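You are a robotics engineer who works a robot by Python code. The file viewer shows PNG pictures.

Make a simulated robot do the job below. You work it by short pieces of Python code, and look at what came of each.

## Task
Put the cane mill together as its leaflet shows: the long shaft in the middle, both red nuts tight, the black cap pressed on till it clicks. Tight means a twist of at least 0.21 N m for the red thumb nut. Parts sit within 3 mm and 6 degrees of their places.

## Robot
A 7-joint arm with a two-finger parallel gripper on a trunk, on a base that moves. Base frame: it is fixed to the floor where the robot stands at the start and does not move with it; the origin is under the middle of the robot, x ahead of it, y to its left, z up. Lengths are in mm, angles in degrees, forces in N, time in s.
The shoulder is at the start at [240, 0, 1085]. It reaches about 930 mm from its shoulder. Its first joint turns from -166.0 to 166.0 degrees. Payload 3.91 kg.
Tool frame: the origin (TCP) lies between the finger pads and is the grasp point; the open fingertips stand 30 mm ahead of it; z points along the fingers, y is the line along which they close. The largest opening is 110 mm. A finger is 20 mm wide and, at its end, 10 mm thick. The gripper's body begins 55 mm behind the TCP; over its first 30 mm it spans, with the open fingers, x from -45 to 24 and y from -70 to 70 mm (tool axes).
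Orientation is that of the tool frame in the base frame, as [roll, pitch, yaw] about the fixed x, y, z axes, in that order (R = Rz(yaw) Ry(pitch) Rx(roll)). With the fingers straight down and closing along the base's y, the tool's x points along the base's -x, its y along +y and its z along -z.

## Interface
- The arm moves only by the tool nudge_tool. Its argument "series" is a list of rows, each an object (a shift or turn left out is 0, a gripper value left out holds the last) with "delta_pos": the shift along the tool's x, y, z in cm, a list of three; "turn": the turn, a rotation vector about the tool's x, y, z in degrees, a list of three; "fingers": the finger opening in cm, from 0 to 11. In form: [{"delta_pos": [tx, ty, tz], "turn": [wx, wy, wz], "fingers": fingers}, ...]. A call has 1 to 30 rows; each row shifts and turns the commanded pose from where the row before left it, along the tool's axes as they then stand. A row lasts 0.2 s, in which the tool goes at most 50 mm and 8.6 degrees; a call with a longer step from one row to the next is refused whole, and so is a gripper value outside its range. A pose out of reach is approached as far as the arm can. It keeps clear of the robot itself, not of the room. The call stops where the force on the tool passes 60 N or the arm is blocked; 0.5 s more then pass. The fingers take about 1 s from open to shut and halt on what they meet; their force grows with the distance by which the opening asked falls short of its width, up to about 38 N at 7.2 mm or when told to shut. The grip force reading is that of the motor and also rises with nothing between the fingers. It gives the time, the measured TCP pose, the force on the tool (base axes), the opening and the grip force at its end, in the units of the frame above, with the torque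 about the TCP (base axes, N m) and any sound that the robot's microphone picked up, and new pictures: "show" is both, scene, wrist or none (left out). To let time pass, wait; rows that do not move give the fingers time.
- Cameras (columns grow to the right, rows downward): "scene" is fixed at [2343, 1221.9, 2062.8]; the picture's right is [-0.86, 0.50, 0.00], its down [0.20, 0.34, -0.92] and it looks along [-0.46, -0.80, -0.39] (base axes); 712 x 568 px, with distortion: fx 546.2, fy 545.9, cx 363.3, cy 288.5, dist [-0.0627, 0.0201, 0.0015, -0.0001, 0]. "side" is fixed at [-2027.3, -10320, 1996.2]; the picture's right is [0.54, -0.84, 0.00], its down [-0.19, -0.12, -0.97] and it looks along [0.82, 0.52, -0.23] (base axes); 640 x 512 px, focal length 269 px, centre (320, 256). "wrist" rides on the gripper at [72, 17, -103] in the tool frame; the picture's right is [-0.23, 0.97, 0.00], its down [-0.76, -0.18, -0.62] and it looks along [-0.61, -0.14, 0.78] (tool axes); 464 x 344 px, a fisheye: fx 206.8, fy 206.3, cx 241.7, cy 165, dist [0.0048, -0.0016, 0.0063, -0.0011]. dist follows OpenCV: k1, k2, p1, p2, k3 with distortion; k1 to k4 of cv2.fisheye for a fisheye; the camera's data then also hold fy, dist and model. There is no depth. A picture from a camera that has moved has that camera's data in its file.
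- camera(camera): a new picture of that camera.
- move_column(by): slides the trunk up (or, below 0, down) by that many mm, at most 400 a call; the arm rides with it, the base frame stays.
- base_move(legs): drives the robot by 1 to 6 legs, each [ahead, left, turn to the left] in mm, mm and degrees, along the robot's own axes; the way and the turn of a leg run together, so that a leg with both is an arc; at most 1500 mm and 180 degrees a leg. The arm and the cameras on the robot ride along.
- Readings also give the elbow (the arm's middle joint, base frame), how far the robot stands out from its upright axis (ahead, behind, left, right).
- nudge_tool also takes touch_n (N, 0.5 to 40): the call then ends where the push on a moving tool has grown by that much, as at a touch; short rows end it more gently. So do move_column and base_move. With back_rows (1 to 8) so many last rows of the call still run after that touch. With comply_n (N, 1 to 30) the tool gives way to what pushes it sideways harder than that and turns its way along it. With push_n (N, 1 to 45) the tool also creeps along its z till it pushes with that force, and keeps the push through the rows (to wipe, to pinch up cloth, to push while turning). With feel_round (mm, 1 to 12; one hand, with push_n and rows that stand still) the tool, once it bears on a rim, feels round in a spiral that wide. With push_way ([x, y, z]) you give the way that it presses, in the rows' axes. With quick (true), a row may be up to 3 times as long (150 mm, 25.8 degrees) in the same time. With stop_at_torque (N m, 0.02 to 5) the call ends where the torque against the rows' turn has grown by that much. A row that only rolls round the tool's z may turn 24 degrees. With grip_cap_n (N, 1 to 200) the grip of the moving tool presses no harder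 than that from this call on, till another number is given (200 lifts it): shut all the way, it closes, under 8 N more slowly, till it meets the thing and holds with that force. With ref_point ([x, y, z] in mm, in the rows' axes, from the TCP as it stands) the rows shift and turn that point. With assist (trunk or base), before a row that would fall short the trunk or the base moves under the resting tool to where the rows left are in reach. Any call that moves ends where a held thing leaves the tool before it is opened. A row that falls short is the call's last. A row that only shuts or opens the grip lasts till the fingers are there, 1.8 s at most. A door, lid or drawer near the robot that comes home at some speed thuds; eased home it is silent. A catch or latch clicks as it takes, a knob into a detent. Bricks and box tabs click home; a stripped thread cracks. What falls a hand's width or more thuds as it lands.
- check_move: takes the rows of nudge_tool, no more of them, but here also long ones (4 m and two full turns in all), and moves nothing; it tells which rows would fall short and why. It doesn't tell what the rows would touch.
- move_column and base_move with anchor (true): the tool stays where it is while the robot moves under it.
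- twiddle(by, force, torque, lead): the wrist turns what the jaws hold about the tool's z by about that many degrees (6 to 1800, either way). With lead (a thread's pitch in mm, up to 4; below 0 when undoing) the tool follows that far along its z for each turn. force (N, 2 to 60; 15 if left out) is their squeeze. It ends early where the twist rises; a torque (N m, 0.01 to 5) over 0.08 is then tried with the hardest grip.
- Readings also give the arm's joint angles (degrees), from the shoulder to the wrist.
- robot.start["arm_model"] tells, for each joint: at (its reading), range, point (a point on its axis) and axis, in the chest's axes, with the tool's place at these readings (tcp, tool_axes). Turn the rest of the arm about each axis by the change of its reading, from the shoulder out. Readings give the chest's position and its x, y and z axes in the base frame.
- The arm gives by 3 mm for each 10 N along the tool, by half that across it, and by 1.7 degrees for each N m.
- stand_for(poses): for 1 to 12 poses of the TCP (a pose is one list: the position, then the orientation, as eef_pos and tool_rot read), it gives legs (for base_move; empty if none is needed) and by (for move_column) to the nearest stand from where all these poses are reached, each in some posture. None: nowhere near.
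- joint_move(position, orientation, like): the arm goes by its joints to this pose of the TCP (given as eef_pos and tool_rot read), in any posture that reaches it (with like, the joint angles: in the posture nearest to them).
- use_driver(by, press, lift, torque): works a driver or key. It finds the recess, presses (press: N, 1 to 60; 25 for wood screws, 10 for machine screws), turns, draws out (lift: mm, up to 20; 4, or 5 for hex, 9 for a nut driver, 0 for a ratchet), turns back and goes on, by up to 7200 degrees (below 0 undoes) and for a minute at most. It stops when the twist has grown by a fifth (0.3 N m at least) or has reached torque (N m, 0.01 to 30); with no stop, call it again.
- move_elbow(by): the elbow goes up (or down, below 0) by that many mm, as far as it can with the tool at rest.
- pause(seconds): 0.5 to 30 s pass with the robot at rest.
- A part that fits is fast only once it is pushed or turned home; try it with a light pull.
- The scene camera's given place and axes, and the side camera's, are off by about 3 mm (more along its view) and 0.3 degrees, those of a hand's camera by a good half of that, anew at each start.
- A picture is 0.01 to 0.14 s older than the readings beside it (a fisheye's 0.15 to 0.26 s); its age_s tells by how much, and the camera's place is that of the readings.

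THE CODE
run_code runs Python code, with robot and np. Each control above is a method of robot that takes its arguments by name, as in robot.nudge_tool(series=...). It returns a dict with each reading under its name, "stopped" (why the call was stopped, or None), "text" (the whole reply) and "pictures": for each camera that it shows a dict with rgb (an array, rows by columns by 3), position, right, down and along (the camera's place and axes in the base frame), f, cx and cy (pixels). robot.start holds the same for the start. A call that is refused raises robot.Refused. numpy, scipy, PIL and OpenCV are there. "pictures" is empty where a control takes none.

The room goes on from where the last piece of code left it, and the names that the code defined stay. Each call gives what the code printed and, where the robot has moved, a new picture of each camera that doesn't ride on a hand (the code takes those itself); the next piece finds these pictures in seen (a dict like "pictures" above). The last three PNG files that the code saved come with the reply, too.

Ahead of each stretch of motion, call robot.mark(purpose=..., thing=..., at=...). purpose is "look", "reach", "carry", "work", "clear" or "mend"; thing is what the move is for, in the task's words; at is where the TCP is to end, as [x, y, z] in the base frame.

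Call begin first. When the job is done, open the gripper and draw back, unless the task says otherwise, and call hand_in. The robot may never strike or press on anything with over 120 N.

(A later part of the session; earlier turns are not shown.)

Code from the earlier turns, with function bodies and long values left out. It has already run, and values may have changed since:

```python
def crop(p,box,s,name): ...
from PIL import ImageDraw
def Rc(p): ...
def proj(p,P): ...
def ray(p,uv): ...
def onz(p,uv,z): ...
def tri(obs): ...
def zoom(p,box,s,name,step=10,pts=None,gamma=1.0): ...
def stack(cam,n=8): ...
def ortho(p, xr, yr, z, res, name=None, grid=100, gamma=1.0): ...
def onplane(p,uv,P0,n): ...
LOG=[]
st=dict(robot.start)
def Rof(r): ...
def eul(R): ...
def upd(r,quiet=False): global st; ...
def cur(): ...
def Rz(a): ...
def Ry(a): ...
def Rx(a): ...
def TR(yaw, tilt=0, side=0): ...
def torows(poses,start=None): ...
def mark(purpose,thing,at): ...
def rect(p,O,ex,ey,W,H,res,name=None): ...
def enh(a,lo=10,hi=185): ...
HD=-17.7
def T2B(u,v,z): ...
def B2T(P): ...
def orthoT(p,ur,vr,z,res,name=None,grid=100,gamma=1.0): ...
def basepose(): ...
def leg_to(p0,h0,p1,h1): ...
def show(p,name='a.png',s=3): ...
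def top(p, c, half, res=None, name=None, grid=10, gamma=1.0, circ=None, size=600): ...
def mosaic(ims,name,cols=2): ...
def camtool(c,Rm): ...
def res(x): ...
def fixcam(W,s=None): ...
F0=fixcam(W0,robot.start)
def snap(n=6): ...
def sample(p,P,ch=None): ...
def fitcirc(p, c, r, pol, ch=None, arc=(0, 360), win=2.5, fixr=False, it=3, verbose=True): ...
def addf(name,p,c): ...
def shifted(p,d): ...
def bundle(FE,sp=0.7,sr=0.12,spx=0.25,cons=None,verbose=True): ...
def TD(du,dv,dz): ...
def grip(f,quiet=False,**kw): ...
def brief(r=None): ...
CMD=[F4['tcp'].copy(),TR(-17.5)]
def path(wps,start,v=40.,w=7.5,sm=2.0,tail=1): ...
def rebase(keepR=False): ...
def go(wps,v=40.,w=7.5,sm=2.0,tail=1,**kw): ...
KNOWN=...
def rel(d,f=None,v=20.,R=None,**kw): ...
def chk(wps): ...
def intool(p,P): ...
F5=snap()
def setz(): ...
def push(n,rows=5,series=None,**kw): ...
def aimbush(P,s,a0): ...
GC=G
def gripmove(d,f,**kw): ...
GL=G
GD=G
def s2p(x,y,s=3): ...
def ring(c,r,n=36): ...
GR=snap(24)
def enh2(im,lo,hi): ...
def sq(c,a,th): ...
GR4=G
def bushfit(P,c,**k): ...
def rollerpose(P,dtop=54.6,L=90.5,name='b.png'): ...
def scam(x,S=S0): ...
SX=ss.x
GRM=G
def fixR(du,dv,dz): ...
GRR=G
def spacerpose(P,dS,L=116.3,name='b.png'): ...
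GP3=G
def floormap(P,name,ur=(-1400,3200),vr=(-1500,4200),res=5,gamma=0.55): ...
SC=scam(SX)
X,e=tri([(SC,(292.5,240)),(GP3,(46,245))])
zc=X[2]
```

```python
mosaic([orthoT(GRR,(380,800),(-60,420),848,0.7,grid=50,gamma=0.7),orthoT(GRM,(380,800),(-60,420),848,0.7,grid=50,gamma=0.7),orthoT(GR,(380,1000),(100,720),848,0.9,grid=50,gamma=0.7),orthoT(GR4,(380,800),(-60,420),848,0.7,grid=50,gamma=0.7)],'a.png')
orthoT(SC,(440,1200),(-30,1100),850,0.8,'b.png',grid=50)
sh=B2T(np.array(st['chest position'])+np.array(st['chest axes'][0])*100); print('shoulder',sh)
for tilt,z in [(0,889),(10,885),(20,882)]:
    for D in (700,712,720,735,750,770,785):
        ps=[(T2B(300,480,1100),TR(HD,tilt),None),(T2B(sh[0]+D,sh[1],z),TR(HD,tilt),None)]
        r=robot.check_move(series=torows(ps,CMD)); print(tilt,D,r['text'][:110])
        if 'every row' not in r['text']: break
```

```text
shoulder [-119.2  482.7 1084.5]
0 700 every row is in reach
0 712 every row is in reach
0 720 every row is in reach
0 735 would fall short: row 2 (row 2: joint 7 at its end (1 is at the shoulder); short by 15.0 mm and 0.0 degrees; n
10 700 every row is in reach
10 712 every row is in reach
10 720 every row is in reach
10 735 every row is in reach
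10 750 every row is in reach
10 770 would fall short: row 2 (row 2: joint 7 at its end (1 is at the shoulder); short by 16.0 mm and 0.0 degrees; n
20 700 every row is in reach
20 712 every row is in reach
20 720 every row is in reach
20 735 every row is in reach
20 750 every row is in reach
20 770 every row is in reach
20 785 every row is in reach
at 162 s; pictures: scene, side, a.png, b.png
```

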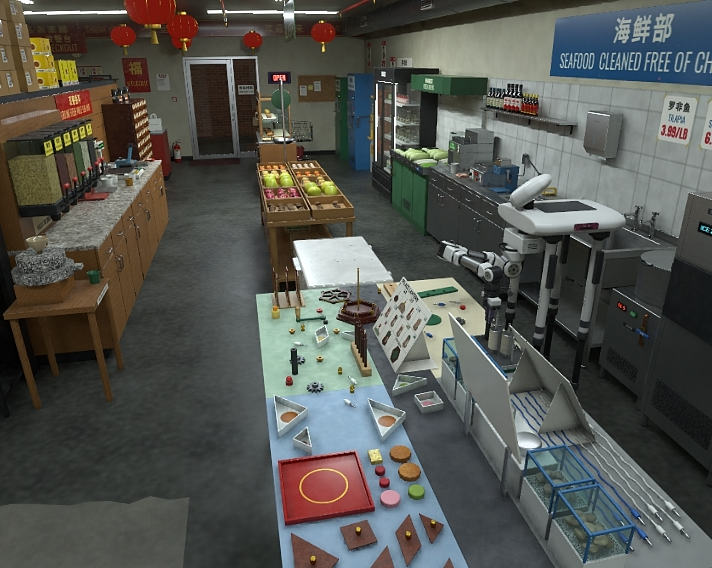

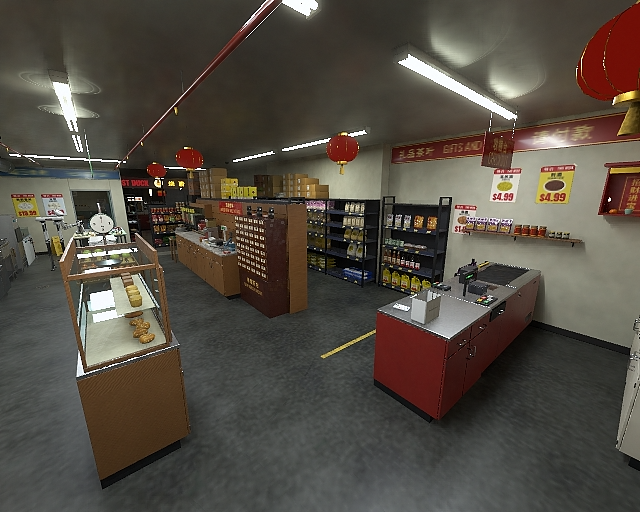

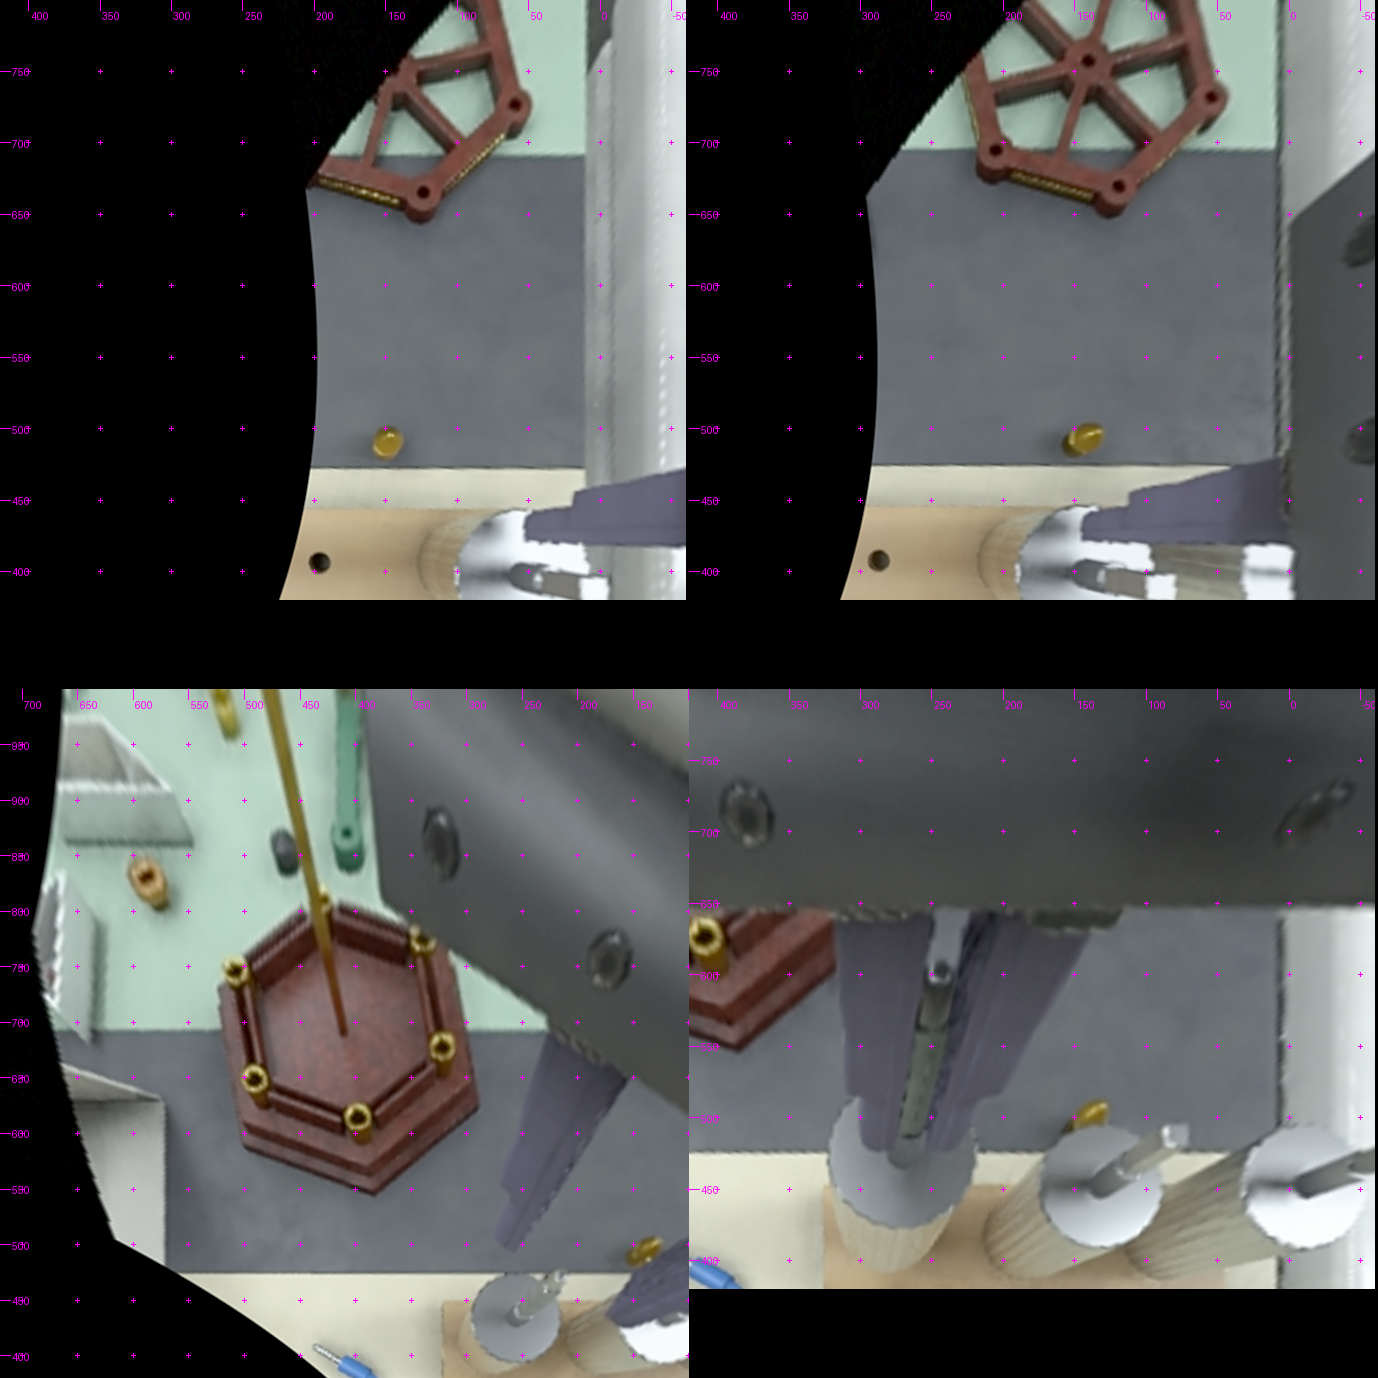

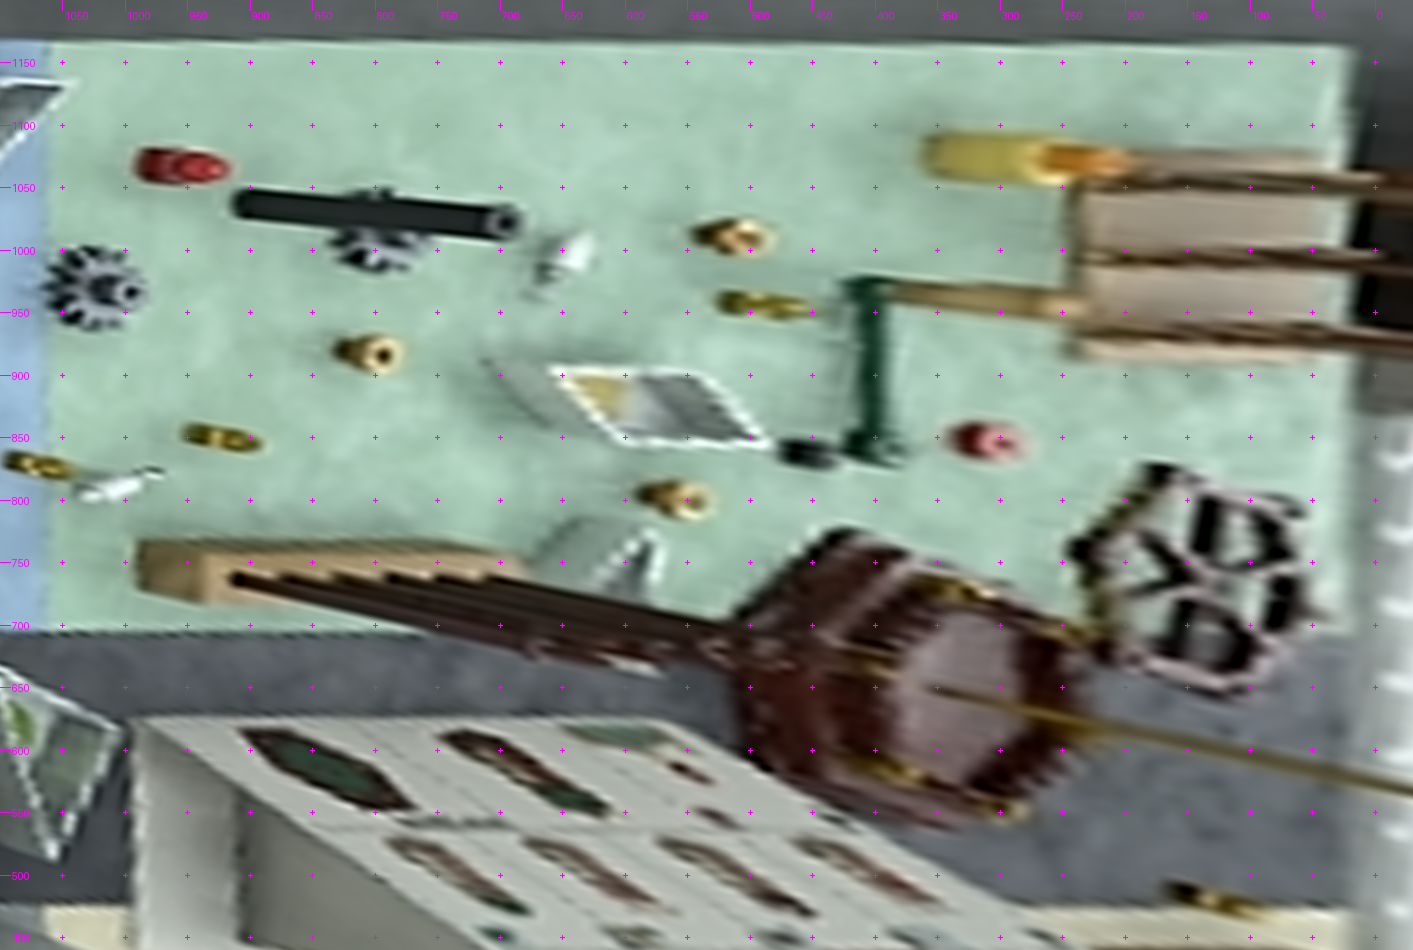

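```python
def bT():
    b,h=basepose(); t=B2T(b); return np.array([t[0],t[1],(h-HD+90)%360-90])
def legsT(wps,start=None):
    a=bT() if start is None else np.array(start,float); L=[]; pts=[]
    for w in wps:
        l=leg_to(T2B(a[0],a[1],0),a[2]+HD,T2B(w[0],w[1],0),w[2]+HD); L.append(l)
        p=np.array([a[0],a[1]]); 
        for k in range(50): p=p+(Rz(a[2]+l[2]*(k+.5)/50)@np.array([l[0],l[1],0]))[:2]/50; pts.append(p)
        a=np.array(w,float)
    return L,np.array(pts)
BOX={'table':(0,1167,5,2115),'cooler':(320,905,-960,-20),'fruit':(205,1045,-4400,-1825),'side table':(2090,2700,-830,-300),'herbs':(2130,2800,-3900,-900),'sink':(-1800,-1060,-6000,2500)}
def clear(pts): return {k:int(np.min(np.hypot(np.maximum(0,np.maximum(b[0]-pts[:,0],pts[:,0]-b[1])),np.maximum(0,np.maximum(b[2]-pts[:,1],pts[:,1]-b[3]))))-340) for k,b in BOX.items()}
route=[(-400,-120,0),(-230,-900,35),(330,-1392,75),(900,-1392,85),(1500,-850,140),(1560,-100,180)]
L,pts=legsT(route); print(L,clear(pts))
mark('clear','spacer',T2B(146,832.6,1070))
grip(33,quiet=True)
upd(robot.move_column(by=76),True); brief()
G=snap(); GP5=G; CMD[0]=G['tcp'].copy(); show(G)
```

```text
[[-38.4, -599.8, 0.0], [-73.6, -807.5, 35.0], [-83.5, -756.2, 40.0], [99.1, -562.1, 10.0], [281.8, -791.8, 55.0], [204.3, -740.2, 40.0]] {'table': 22, 'cooler': 39, 'fruit': 80, 'side table': 150, 'herbs': 267, 'sink': 314}
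t 163.9 T [ 146.5  832.7 1067.2] rot [180.0, -0.1, 162.2] F [-0.   0.1 -0.1] M [-0.01, -0.01, 0.01] open 33.3 grip 0.1 stop None q [6.5, 106.3, -83.8, 113.6, -72.6, 89.0, -71.7] elbow [ 225.7  479.  1267.9]
at 164 s; pictures: scene, side, a.png
```

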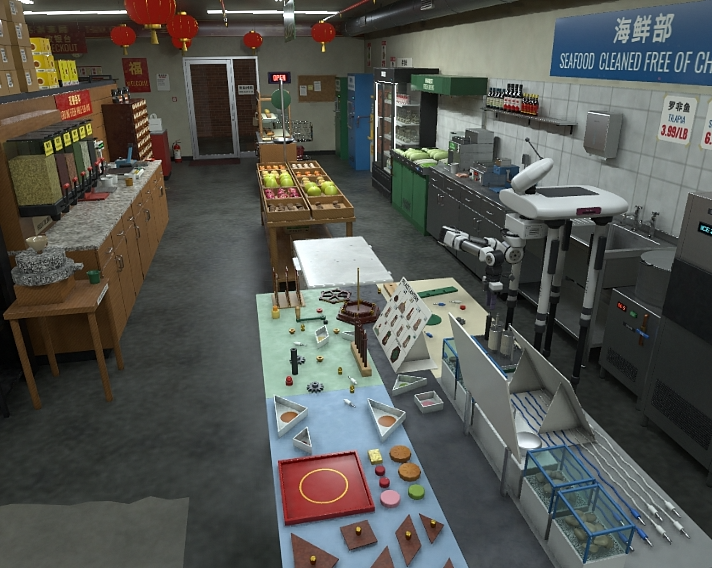

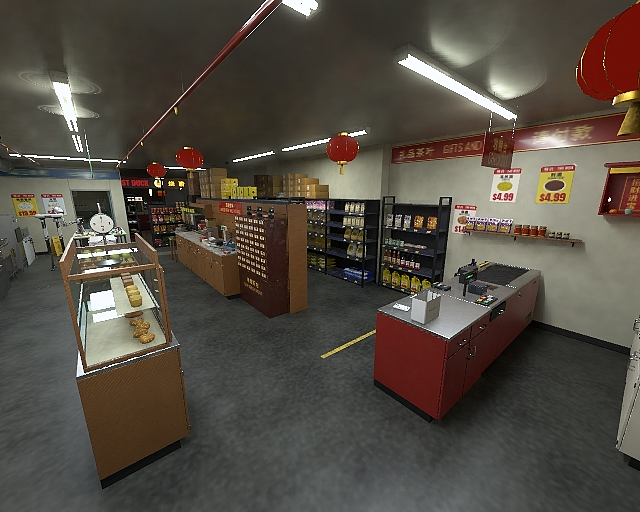

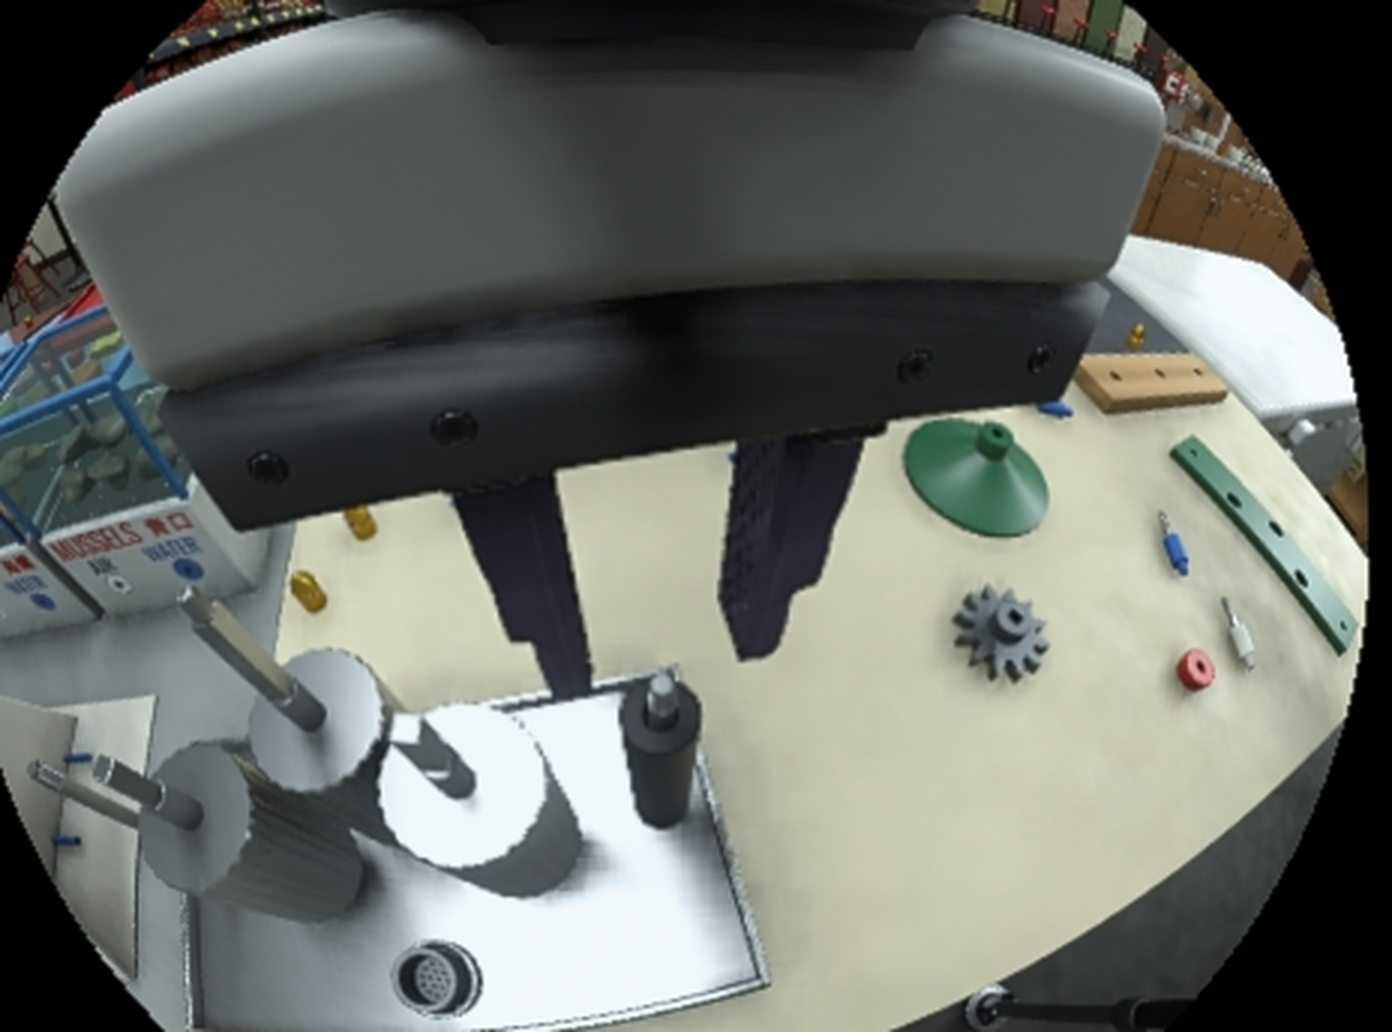

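```python
def drive(wps,**kw):
    L,pts=legsT(wps); print(L,clear(pts))
    b0,h0=basepose(); ax0=np.array(st['chest axes'][0]); 
    r=upd(robot.base_move(legs=L,**kw),True)
    extra=[l for l in r['text'].split('\n') if l.split(':')[0] not in KNOWN]
    if extra: print('  >>',' | '.join(extra))
    ax1=np.array(st['chest axes'][0]); dh=np.degrees(np.arctan2(ax1[1],ax1[0])-np.arctan2(ax0[1],ax0[0]))
    CMD[1]=Rz(dh)@CMD[1]; CMD[0]=np.array(st['eef_pos'],float)
    print('base',bT(),'chest heading',round(np.degrees(np.arctan2(ax1[1],ax1[0]))-HD,2)); brief(); return r
route=[(-410,-120,0),(-240,-920,35),(330,-1392,75),(980,-1392,85),(1530,-900,140),(1570,-100,180)]
L,pts=legsT(route); print(L,clear(pts))
b=bT()
wp=[(T2B(150,790,1130),None),(T2B(b[0]+560,b[1]-60,1130),TR(HD,25),50)]
chk(wp)
mark('reach','far-side parts: red nut',T2B(848,325,885))
go(wp)
drive(route[:3])
G=snap(); show(G)
```

```text
[[-48.4, -599.8, 0.0], [-79.7, -826.9, 35.0], [-60.9, -752.8, 40.0], [113.0, -640.9, 10.0], [253.7, -723.9, 55.0], [240.9, -781.2, 40.0]] {'table': 22, 'cooler': 46, 'fruit': 78, 'side table': 128, 'herbs': 228, 'sink': 303}
every row is in reach
t 167.1 T [ 196.8  419.8 1131.9] rot [179.8, 25.1, 161.8] F [-0.5 -0.6 -0.2] M [-0.06, -0.01, 0.03] open 50.5 grip 0.1 stop None q [85.9, 91.8, -56.0, 145.2, -82.7, 95.3, -119.5] elbow [ -63.8  126.7 1196.5]
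   err [-1.6  0.   1.9] [ 0.2 -0.1 -0.4]
[[-48.4, -599.8, 0.0], [-79.7, -826.9, 35.0], [-60.9, -752.8, 40.0]] {'table': 22, 'cooler': 46, 'fruit': 93, 'side table': 1507, 'herbs': 1460, 'sink': 303}
base [  396.3 -1385.8    78. ] chest heading 77.99
t 184.7 T [ 572.  -854.5 1130.8] rot [179.9, 25.0, -120.4] F [ 0.1 -0.4  0.5] M [0.02, 0.02, 0.02] open 50.5 grip 0.1 stop None q [85.9, 91.9, -56.0, 145.2, -82.6, 95.4, -119.3] elbow [  804.2 -1170.9  1194.9]
at 185 s; pictures: scene, side, a.png
```

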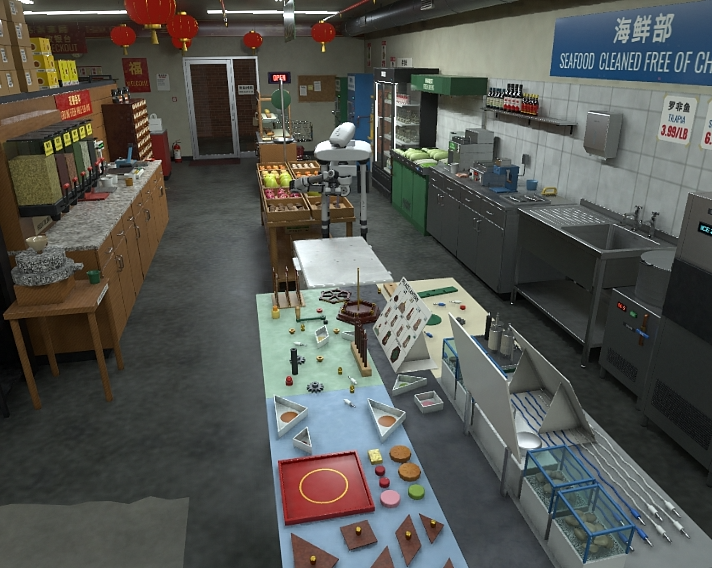

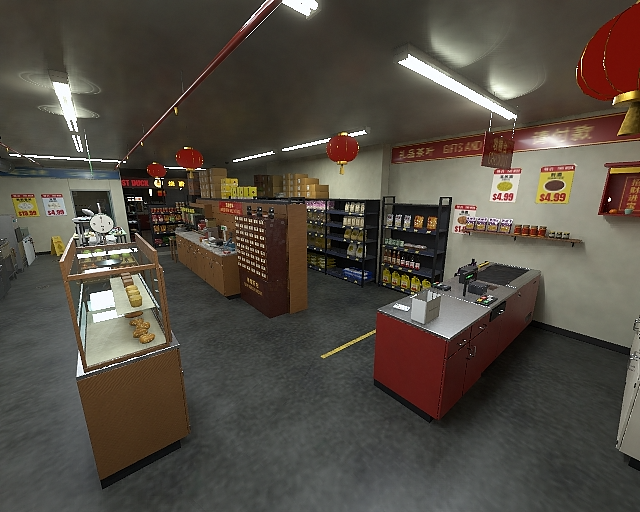

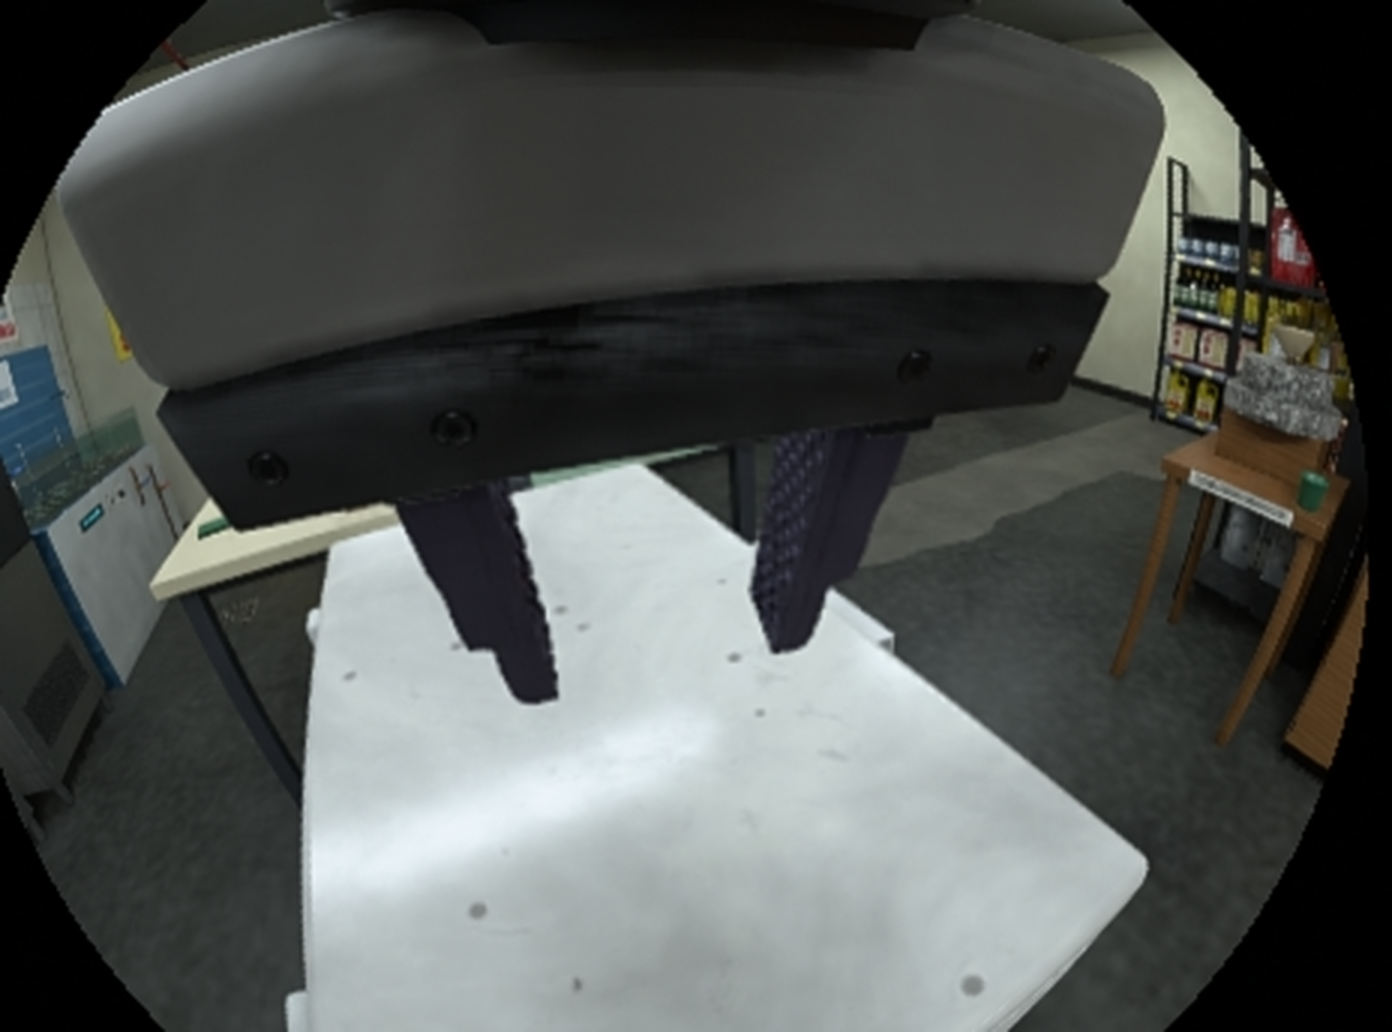

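```python
print(B2T(onz(G,s2p(1148,865),848)),B2T(onz(G,s2p(152,583),848)),[B2T(onz(G,s2p(*q),0)) for q in [(1118,675),(1223,742)]])
drive([(1000,-1392,88),(1550,-900,138),(1610,-120,177)])
G=snap(); GF0=G; show(G)
```

```text
[ 855.3 -935.2  848. ] [  2.1  13.7 848. ] [array([2180.1, -427.3,    0. ]), array([2190.4, -835.8,    0. ])]
[[67.5, -600.7, 10.0], [245.7, -721.2, 50.0], [247.8, -758.1, 39.0]] {'table': 120, 'cooler': 86, 'fruit': 82, 'side table': 99, 'herbs': 206, 'sink': 1128}
  >> cut short: leg 2
base [1620.2 -114.1  174.1] chest heading 174.13
t 201.3 T [1075.8    4.1 1132.2] rot [179.9, 25.0, -24.3] F [-0.8  0.1  0.1] M [0.03, 0.04, 0.01] open 50.5 grip 0.1 stop None q [85.9, 91.9, -56.0, 145.2, -82.6, 95.4, -119.3] elbow [1364.1  268.6 1193.9]
at 201 s; pictures: scene, side, a.png
```

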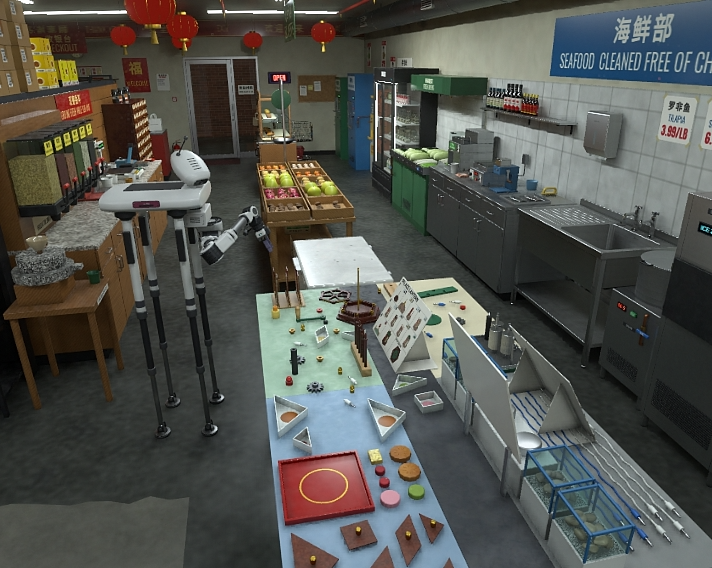

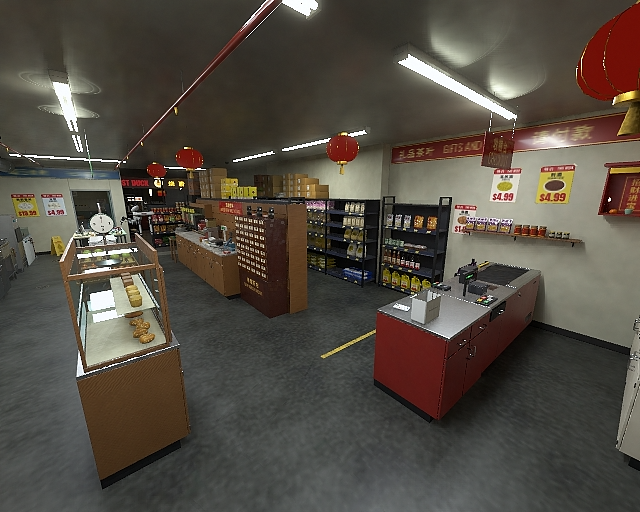

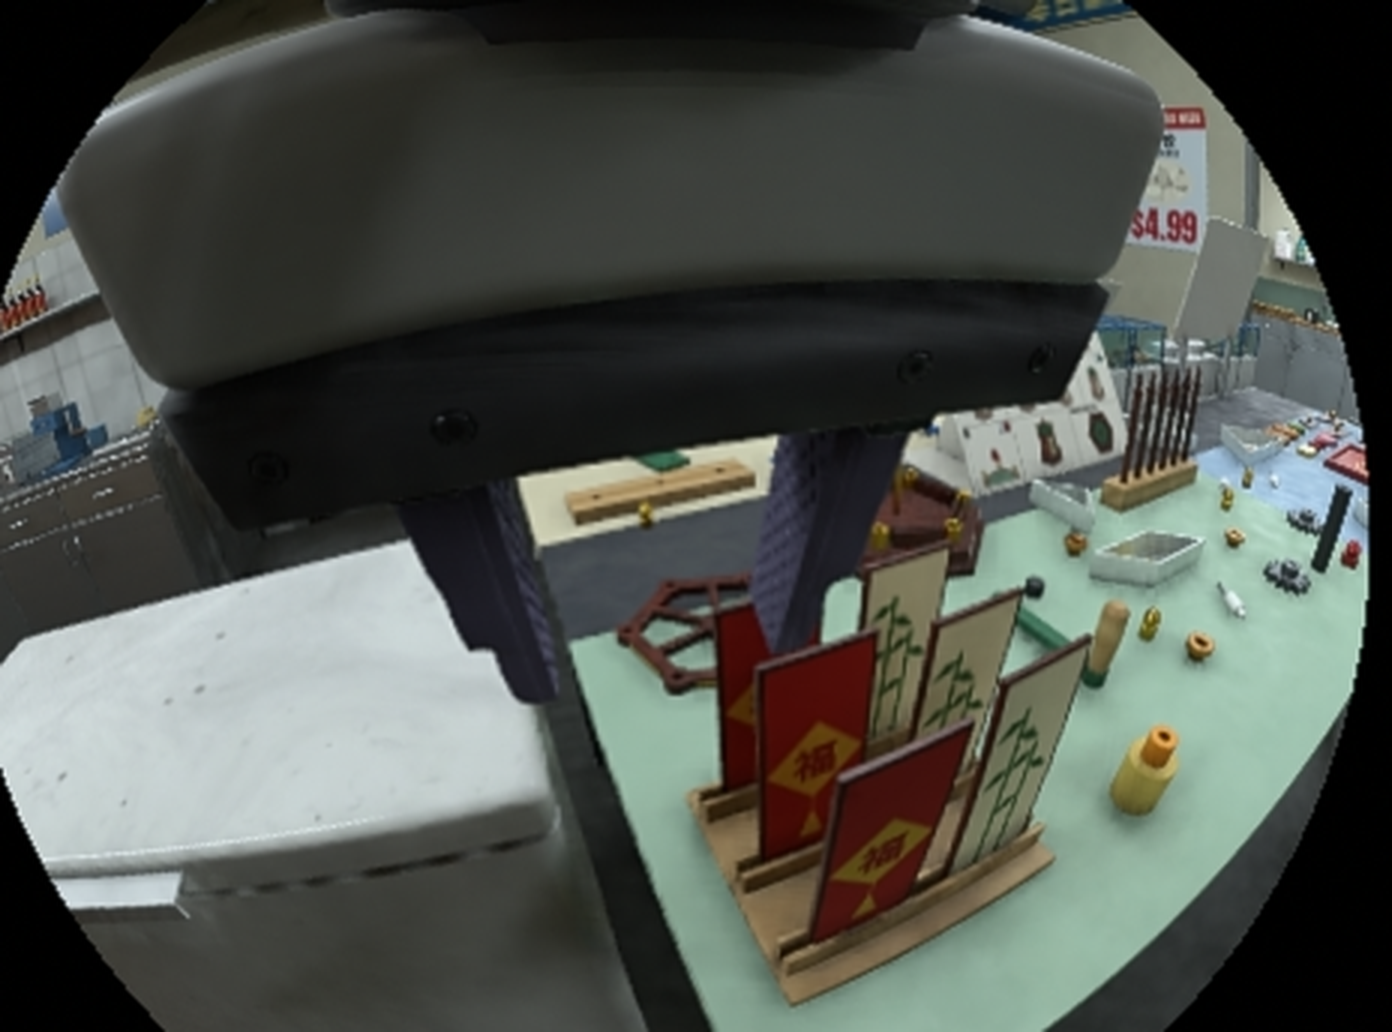

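```python
print(LOG[-1]['text'])
for nm,a,b_ in [('panel near end',(272.4,266.5),None)]: pass
def vert(P,foot,topuv,z0=848):
    F=onz(P,foot,z0); n=(F-P['position']); n[2]=0; n/=np.linalg.norm(n); return B2T(F),B2T(onplane(P,topuv,F,n))
print('panel',vert(GF0,s2p(1030,835),s2p(1090,637),858),vert(GF0,s2p(812,945),s2p(840,772),858))
print('lamp',vert(GF0,s2p(1137,795),s2p(1163,735)))
print('handle',vert(GF0,s2p(1093,680),s2p(1117,607)))
print('post',vert(GF0,s2p(1125,482),s2p(1140,372),868))
print('spacer',vert(GF0,s2p(1322,567),s2p(1345,490)))
print('rod',B2T(tri([(SC,(357.3,267)),(GR,s2p(30,362))])[0]))
print('edge',[B2T(onz(GF0,s2p(*q),848)) for q in [(1030,1030),(1200,875),(1350,685),(700,990),(570,643)]])
orthoT(GF0,(700,1200),(-30,1150),850,0.85,'a.png',grid=50);
```

```text
clock: 201.3
eef_pos: [1364.1, -1482.2, 1132.2]
tool_rot: [179.9, 25.0, -24.3]
wrist_force: [-0.7, 0.3, 0.1]
ft_torque: [0.03, 0.04, 0.01]
opening: 50.5
grip_force: 0.1
joint angles: [85.9, 91.9, -56.0, 145.2, -82.6, 95.4, -119.3]
elbow: [1719.2, -1317.8, 1193.9]
trunk travel left (down, up): [-679.0, 4.0]
robot x, y, heading: [1846.8, -1760.3, 156.4]
stands out: [577.0, 340.0, 340.0, 421.0]
chest position: [1718.5, -1706.3, 1164.4]
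chest axes: [[-0.9166, 0.3999, -0.0001], [-0.3999, -0.9166, -0.0003], [-0.0002, -0.0002, 1.0]]
cut short: leg 2
panel (array([1058.2,  232.7,  858. ]), array([1047.5,  227.6, 1014.5])) (array([1053.7,   72.1,  858. ]), array([1053. ,   71.2, 1012.6]))
lamp (array([1079.2,  336.3,  848. ]), array([1075.2,  335.2,  907.2]))
handle (array([968.1, 408.7, 848. ]), array([967.7, 408.5, 924.8]))
post (array([724.8, 813.5, 868. ]), array([ 721.3,  811.6, 1034.3]))
spacer (array([1039.5,  920.5,  848. ]), array([1036. ,  920. ,  959.7]))
rod [ 662.   404.5 1110.1]
edge [array([1162.3,  152.9,  848. ]), array([1158.8,  321.1,  848. ]), array([1162. ,  665.4,  848. ]), array([1050.8,    6.5,  848. ]), array([692.8,   8.5, 848. ])]
at 201 s; pictures: a.png
```

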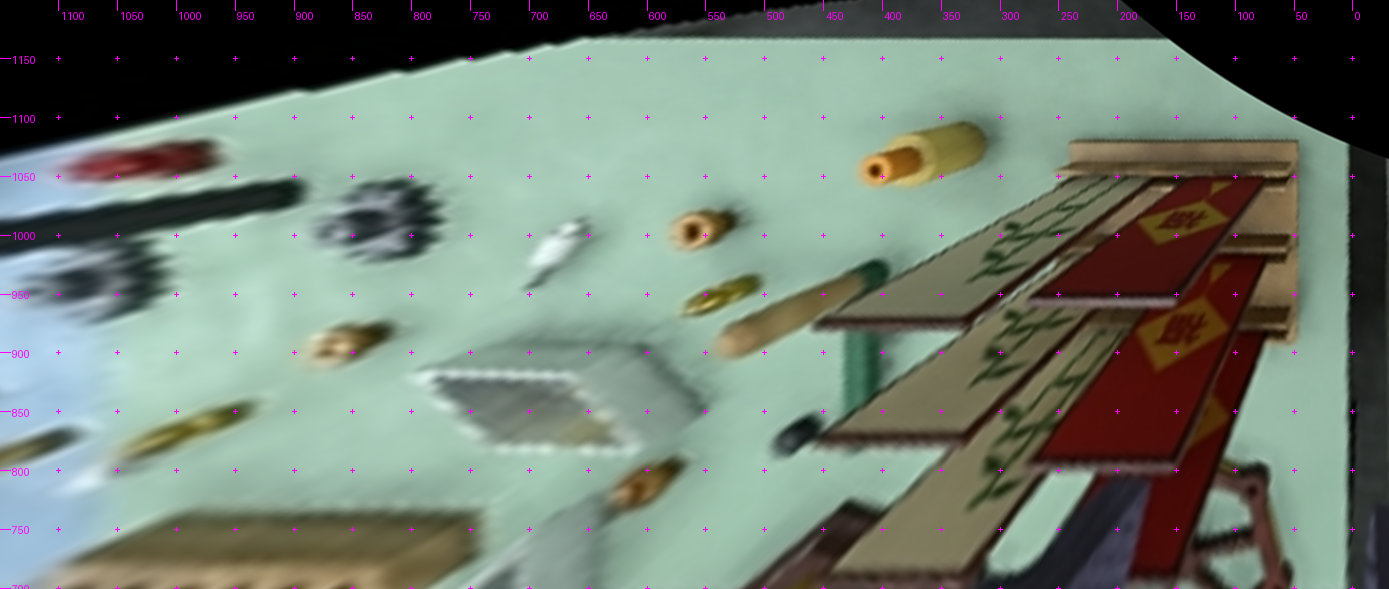

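```python
drive([(1530,265,180)])
G=snap(); GF1=G; show(G)
orthoT(G,(700,1200),(150,900),860,0.6,'b.png',grid=50);
```

```text
[[109.6, -374.1, 5.9]] {'table': 23, 'cooler': 338, 'fruit': 1471, 'side table': 169, 'herbs': 603, 'sink': 2250}
base [1526.8  254.   181. ] chest heading 180.97
t 204.8 T [ 973.7  310.7 1131.1] rot [179.8, 25.0, -17.3] F [0.1 0.6 0.5] M [-0.01, 0.0, -0.02] open 50.5 grip 0.0 stop None q [85.9, 91.9, -56.0, 145.2, -82.6, 95.4, -119.3] elbow [1228.9  607.7 1197.2]
at 205 s; pictures: scene, side, a.png, b.png
```

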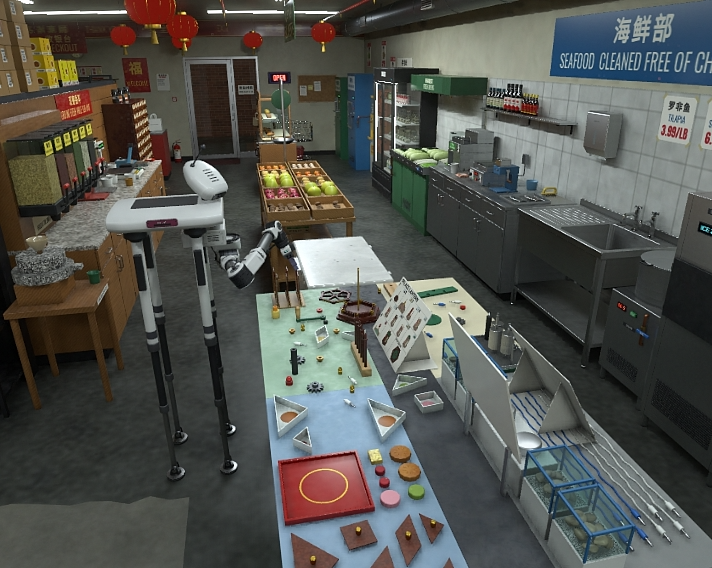

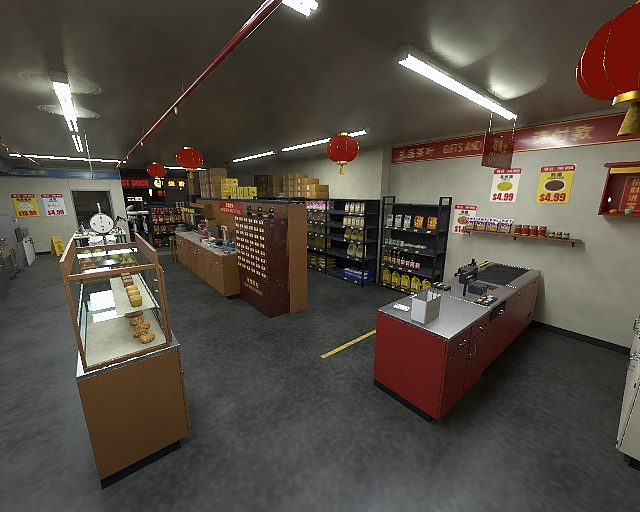

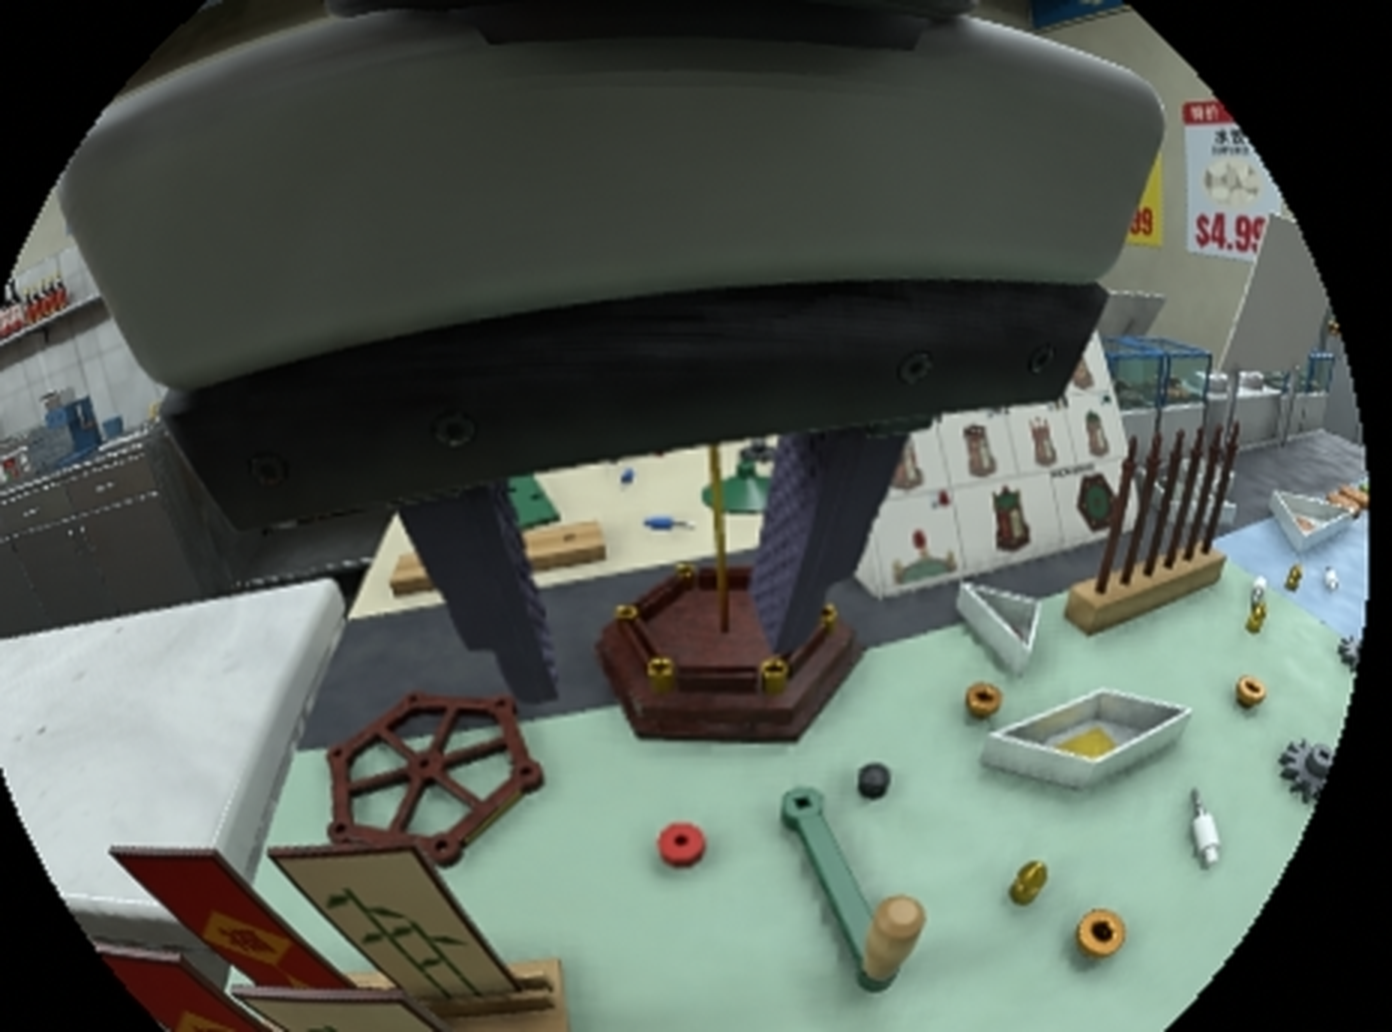

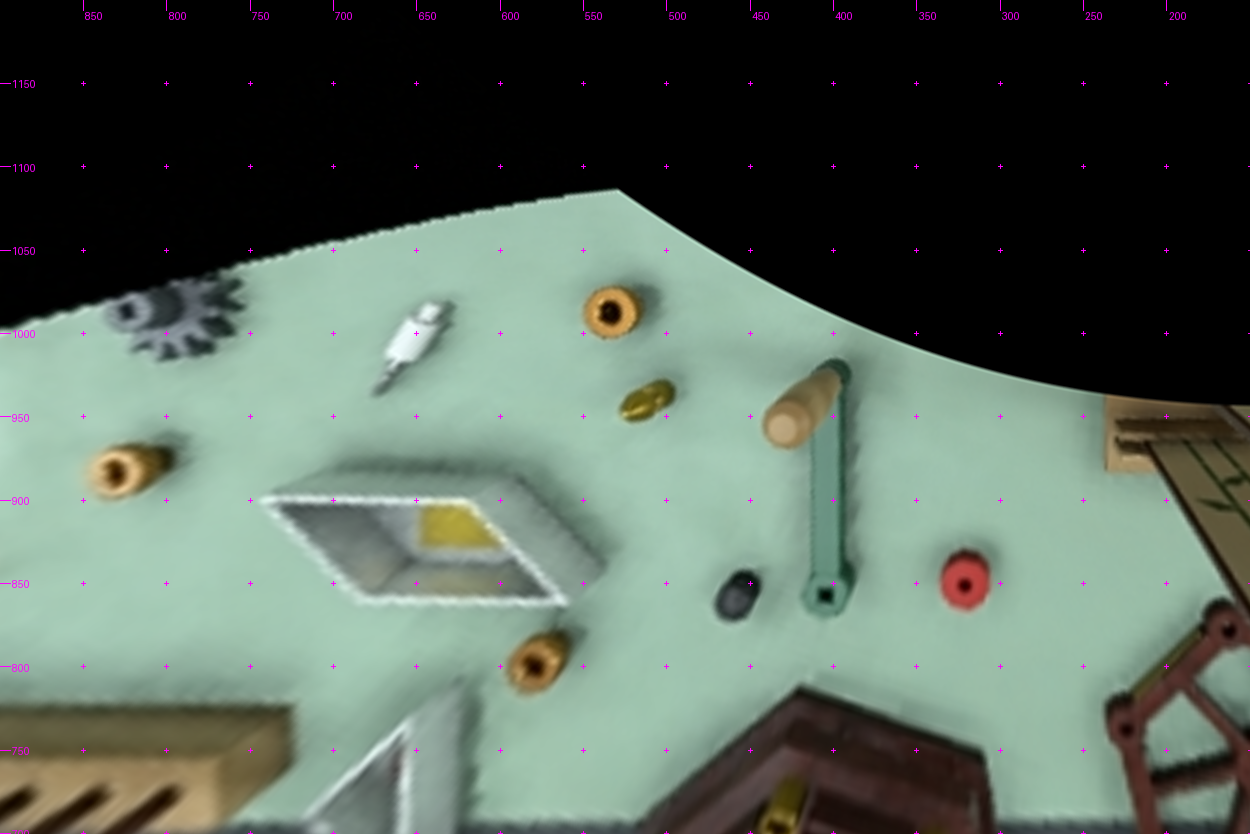

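```python
for k,(a,b_) in {'par1':((1092,557),(985,735)),'par2':((1150,562),(1090,757)),'par3':((1204,537),(1190,709)),'par4':((1143,531),(1102,690)),'tri1':((1095,510),(1027,650)),'tri2':((1031,482),(962,583)),'tri3':((1088,490),(1040,598)),
 'b1':((1076,538),(984,695)),'b2':((1201,641),(1101,933)),'b3':((1235,534),(1251,687)),'cap':((1036,582),(875,776)),'handle':((1117,607),(903,913)),'bead':((1153,610),(1037,868))}.items():
    X,e=tri([(GF0,s2p(*a)),(GF1,s2p(*b_))]); print(k,B2T(X),e)
cn,_=fitcirc(GF1,(849,321,862),4,1); cb1,_=fitcirc(GF1,(804,576,866),7,1,win=4); cb2,_=fitcirc(GF1,(1013,530,866),7,1,win=4); cb3,_=fitcirc(GF1,(917,822,866),7,1,win=4)
mosaic([top(GF1,(1013,530,866),25,size=400),top(GF1,(804,576,866),25,size=400),top(GF1,(917,822,866),25,size=400),top(GF1,(843,458,866),25,size=400,gamma=0.6),top(GF1,(845,404,862),25,size=400),top(GF1,(849,321,862),25,size=400)],'a.png',3)
```

```text
par1 [852.6 540.5 879.5] [array([0.2, 0.2]), array([-0.2, -0.3])]
par2 [900.9 601.6 877.4] [array([-0.7, -0.5]), array([1. , 0.9])]
par3 [919.3 696.6 894.6] [array([0., 0.]), array([-0., -0.])]
par4 [853.  659.  880.2] [array([-0.5, -0.4]), array([0.7, 0.7])]
tri1 [799.5 615.6 895.8] [array([-0.1, -0.2]), array([0.2, 0.3])]
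tri2 [670.2 642.  878.2] [array([-0.1, -0.2]), array([0.1, 0.2])]
tri3 [732.5 693.6 882.5] [array([0.2, 0.3]), array([-0.3, -0.5])]
b1 [809.8 568.9 874.3] [array([-0.2, -0.2]), array([0.3, 0.4])]
b2 [1015.7  523.   873.7] [array([-0.2, -0.1]), array([0.2, 0.2])]
b3 [921.7 811.9 871.4] [array([0.1, 0. ]), array([-0.1, -0.1])]
cap [843.8 456.5 867.7] [array([-0.2, -0.2]), array([0.3, 0.4])]
handle [971.3 403.1 928.2] [array([-0.3, -0.2]), array([0.4, 0.5])]
bead [961.  506.9 882.8] [array([-0.3, -0.2]), array([0.4, 0.4])]
circle [850.5 321.1 862. ] r 3.87 rms 0.06 n 72
circle [806.2 574.9 866. ] r 6.35 rms 0.53 n 72
circle [1013.8  529.9  866. ] r 7.05 rms 0.38 n 72
circle [919.7 822.1 866. ] r 7.30 rms 0.67 n 72
at 205 s; pictures: a.png
```

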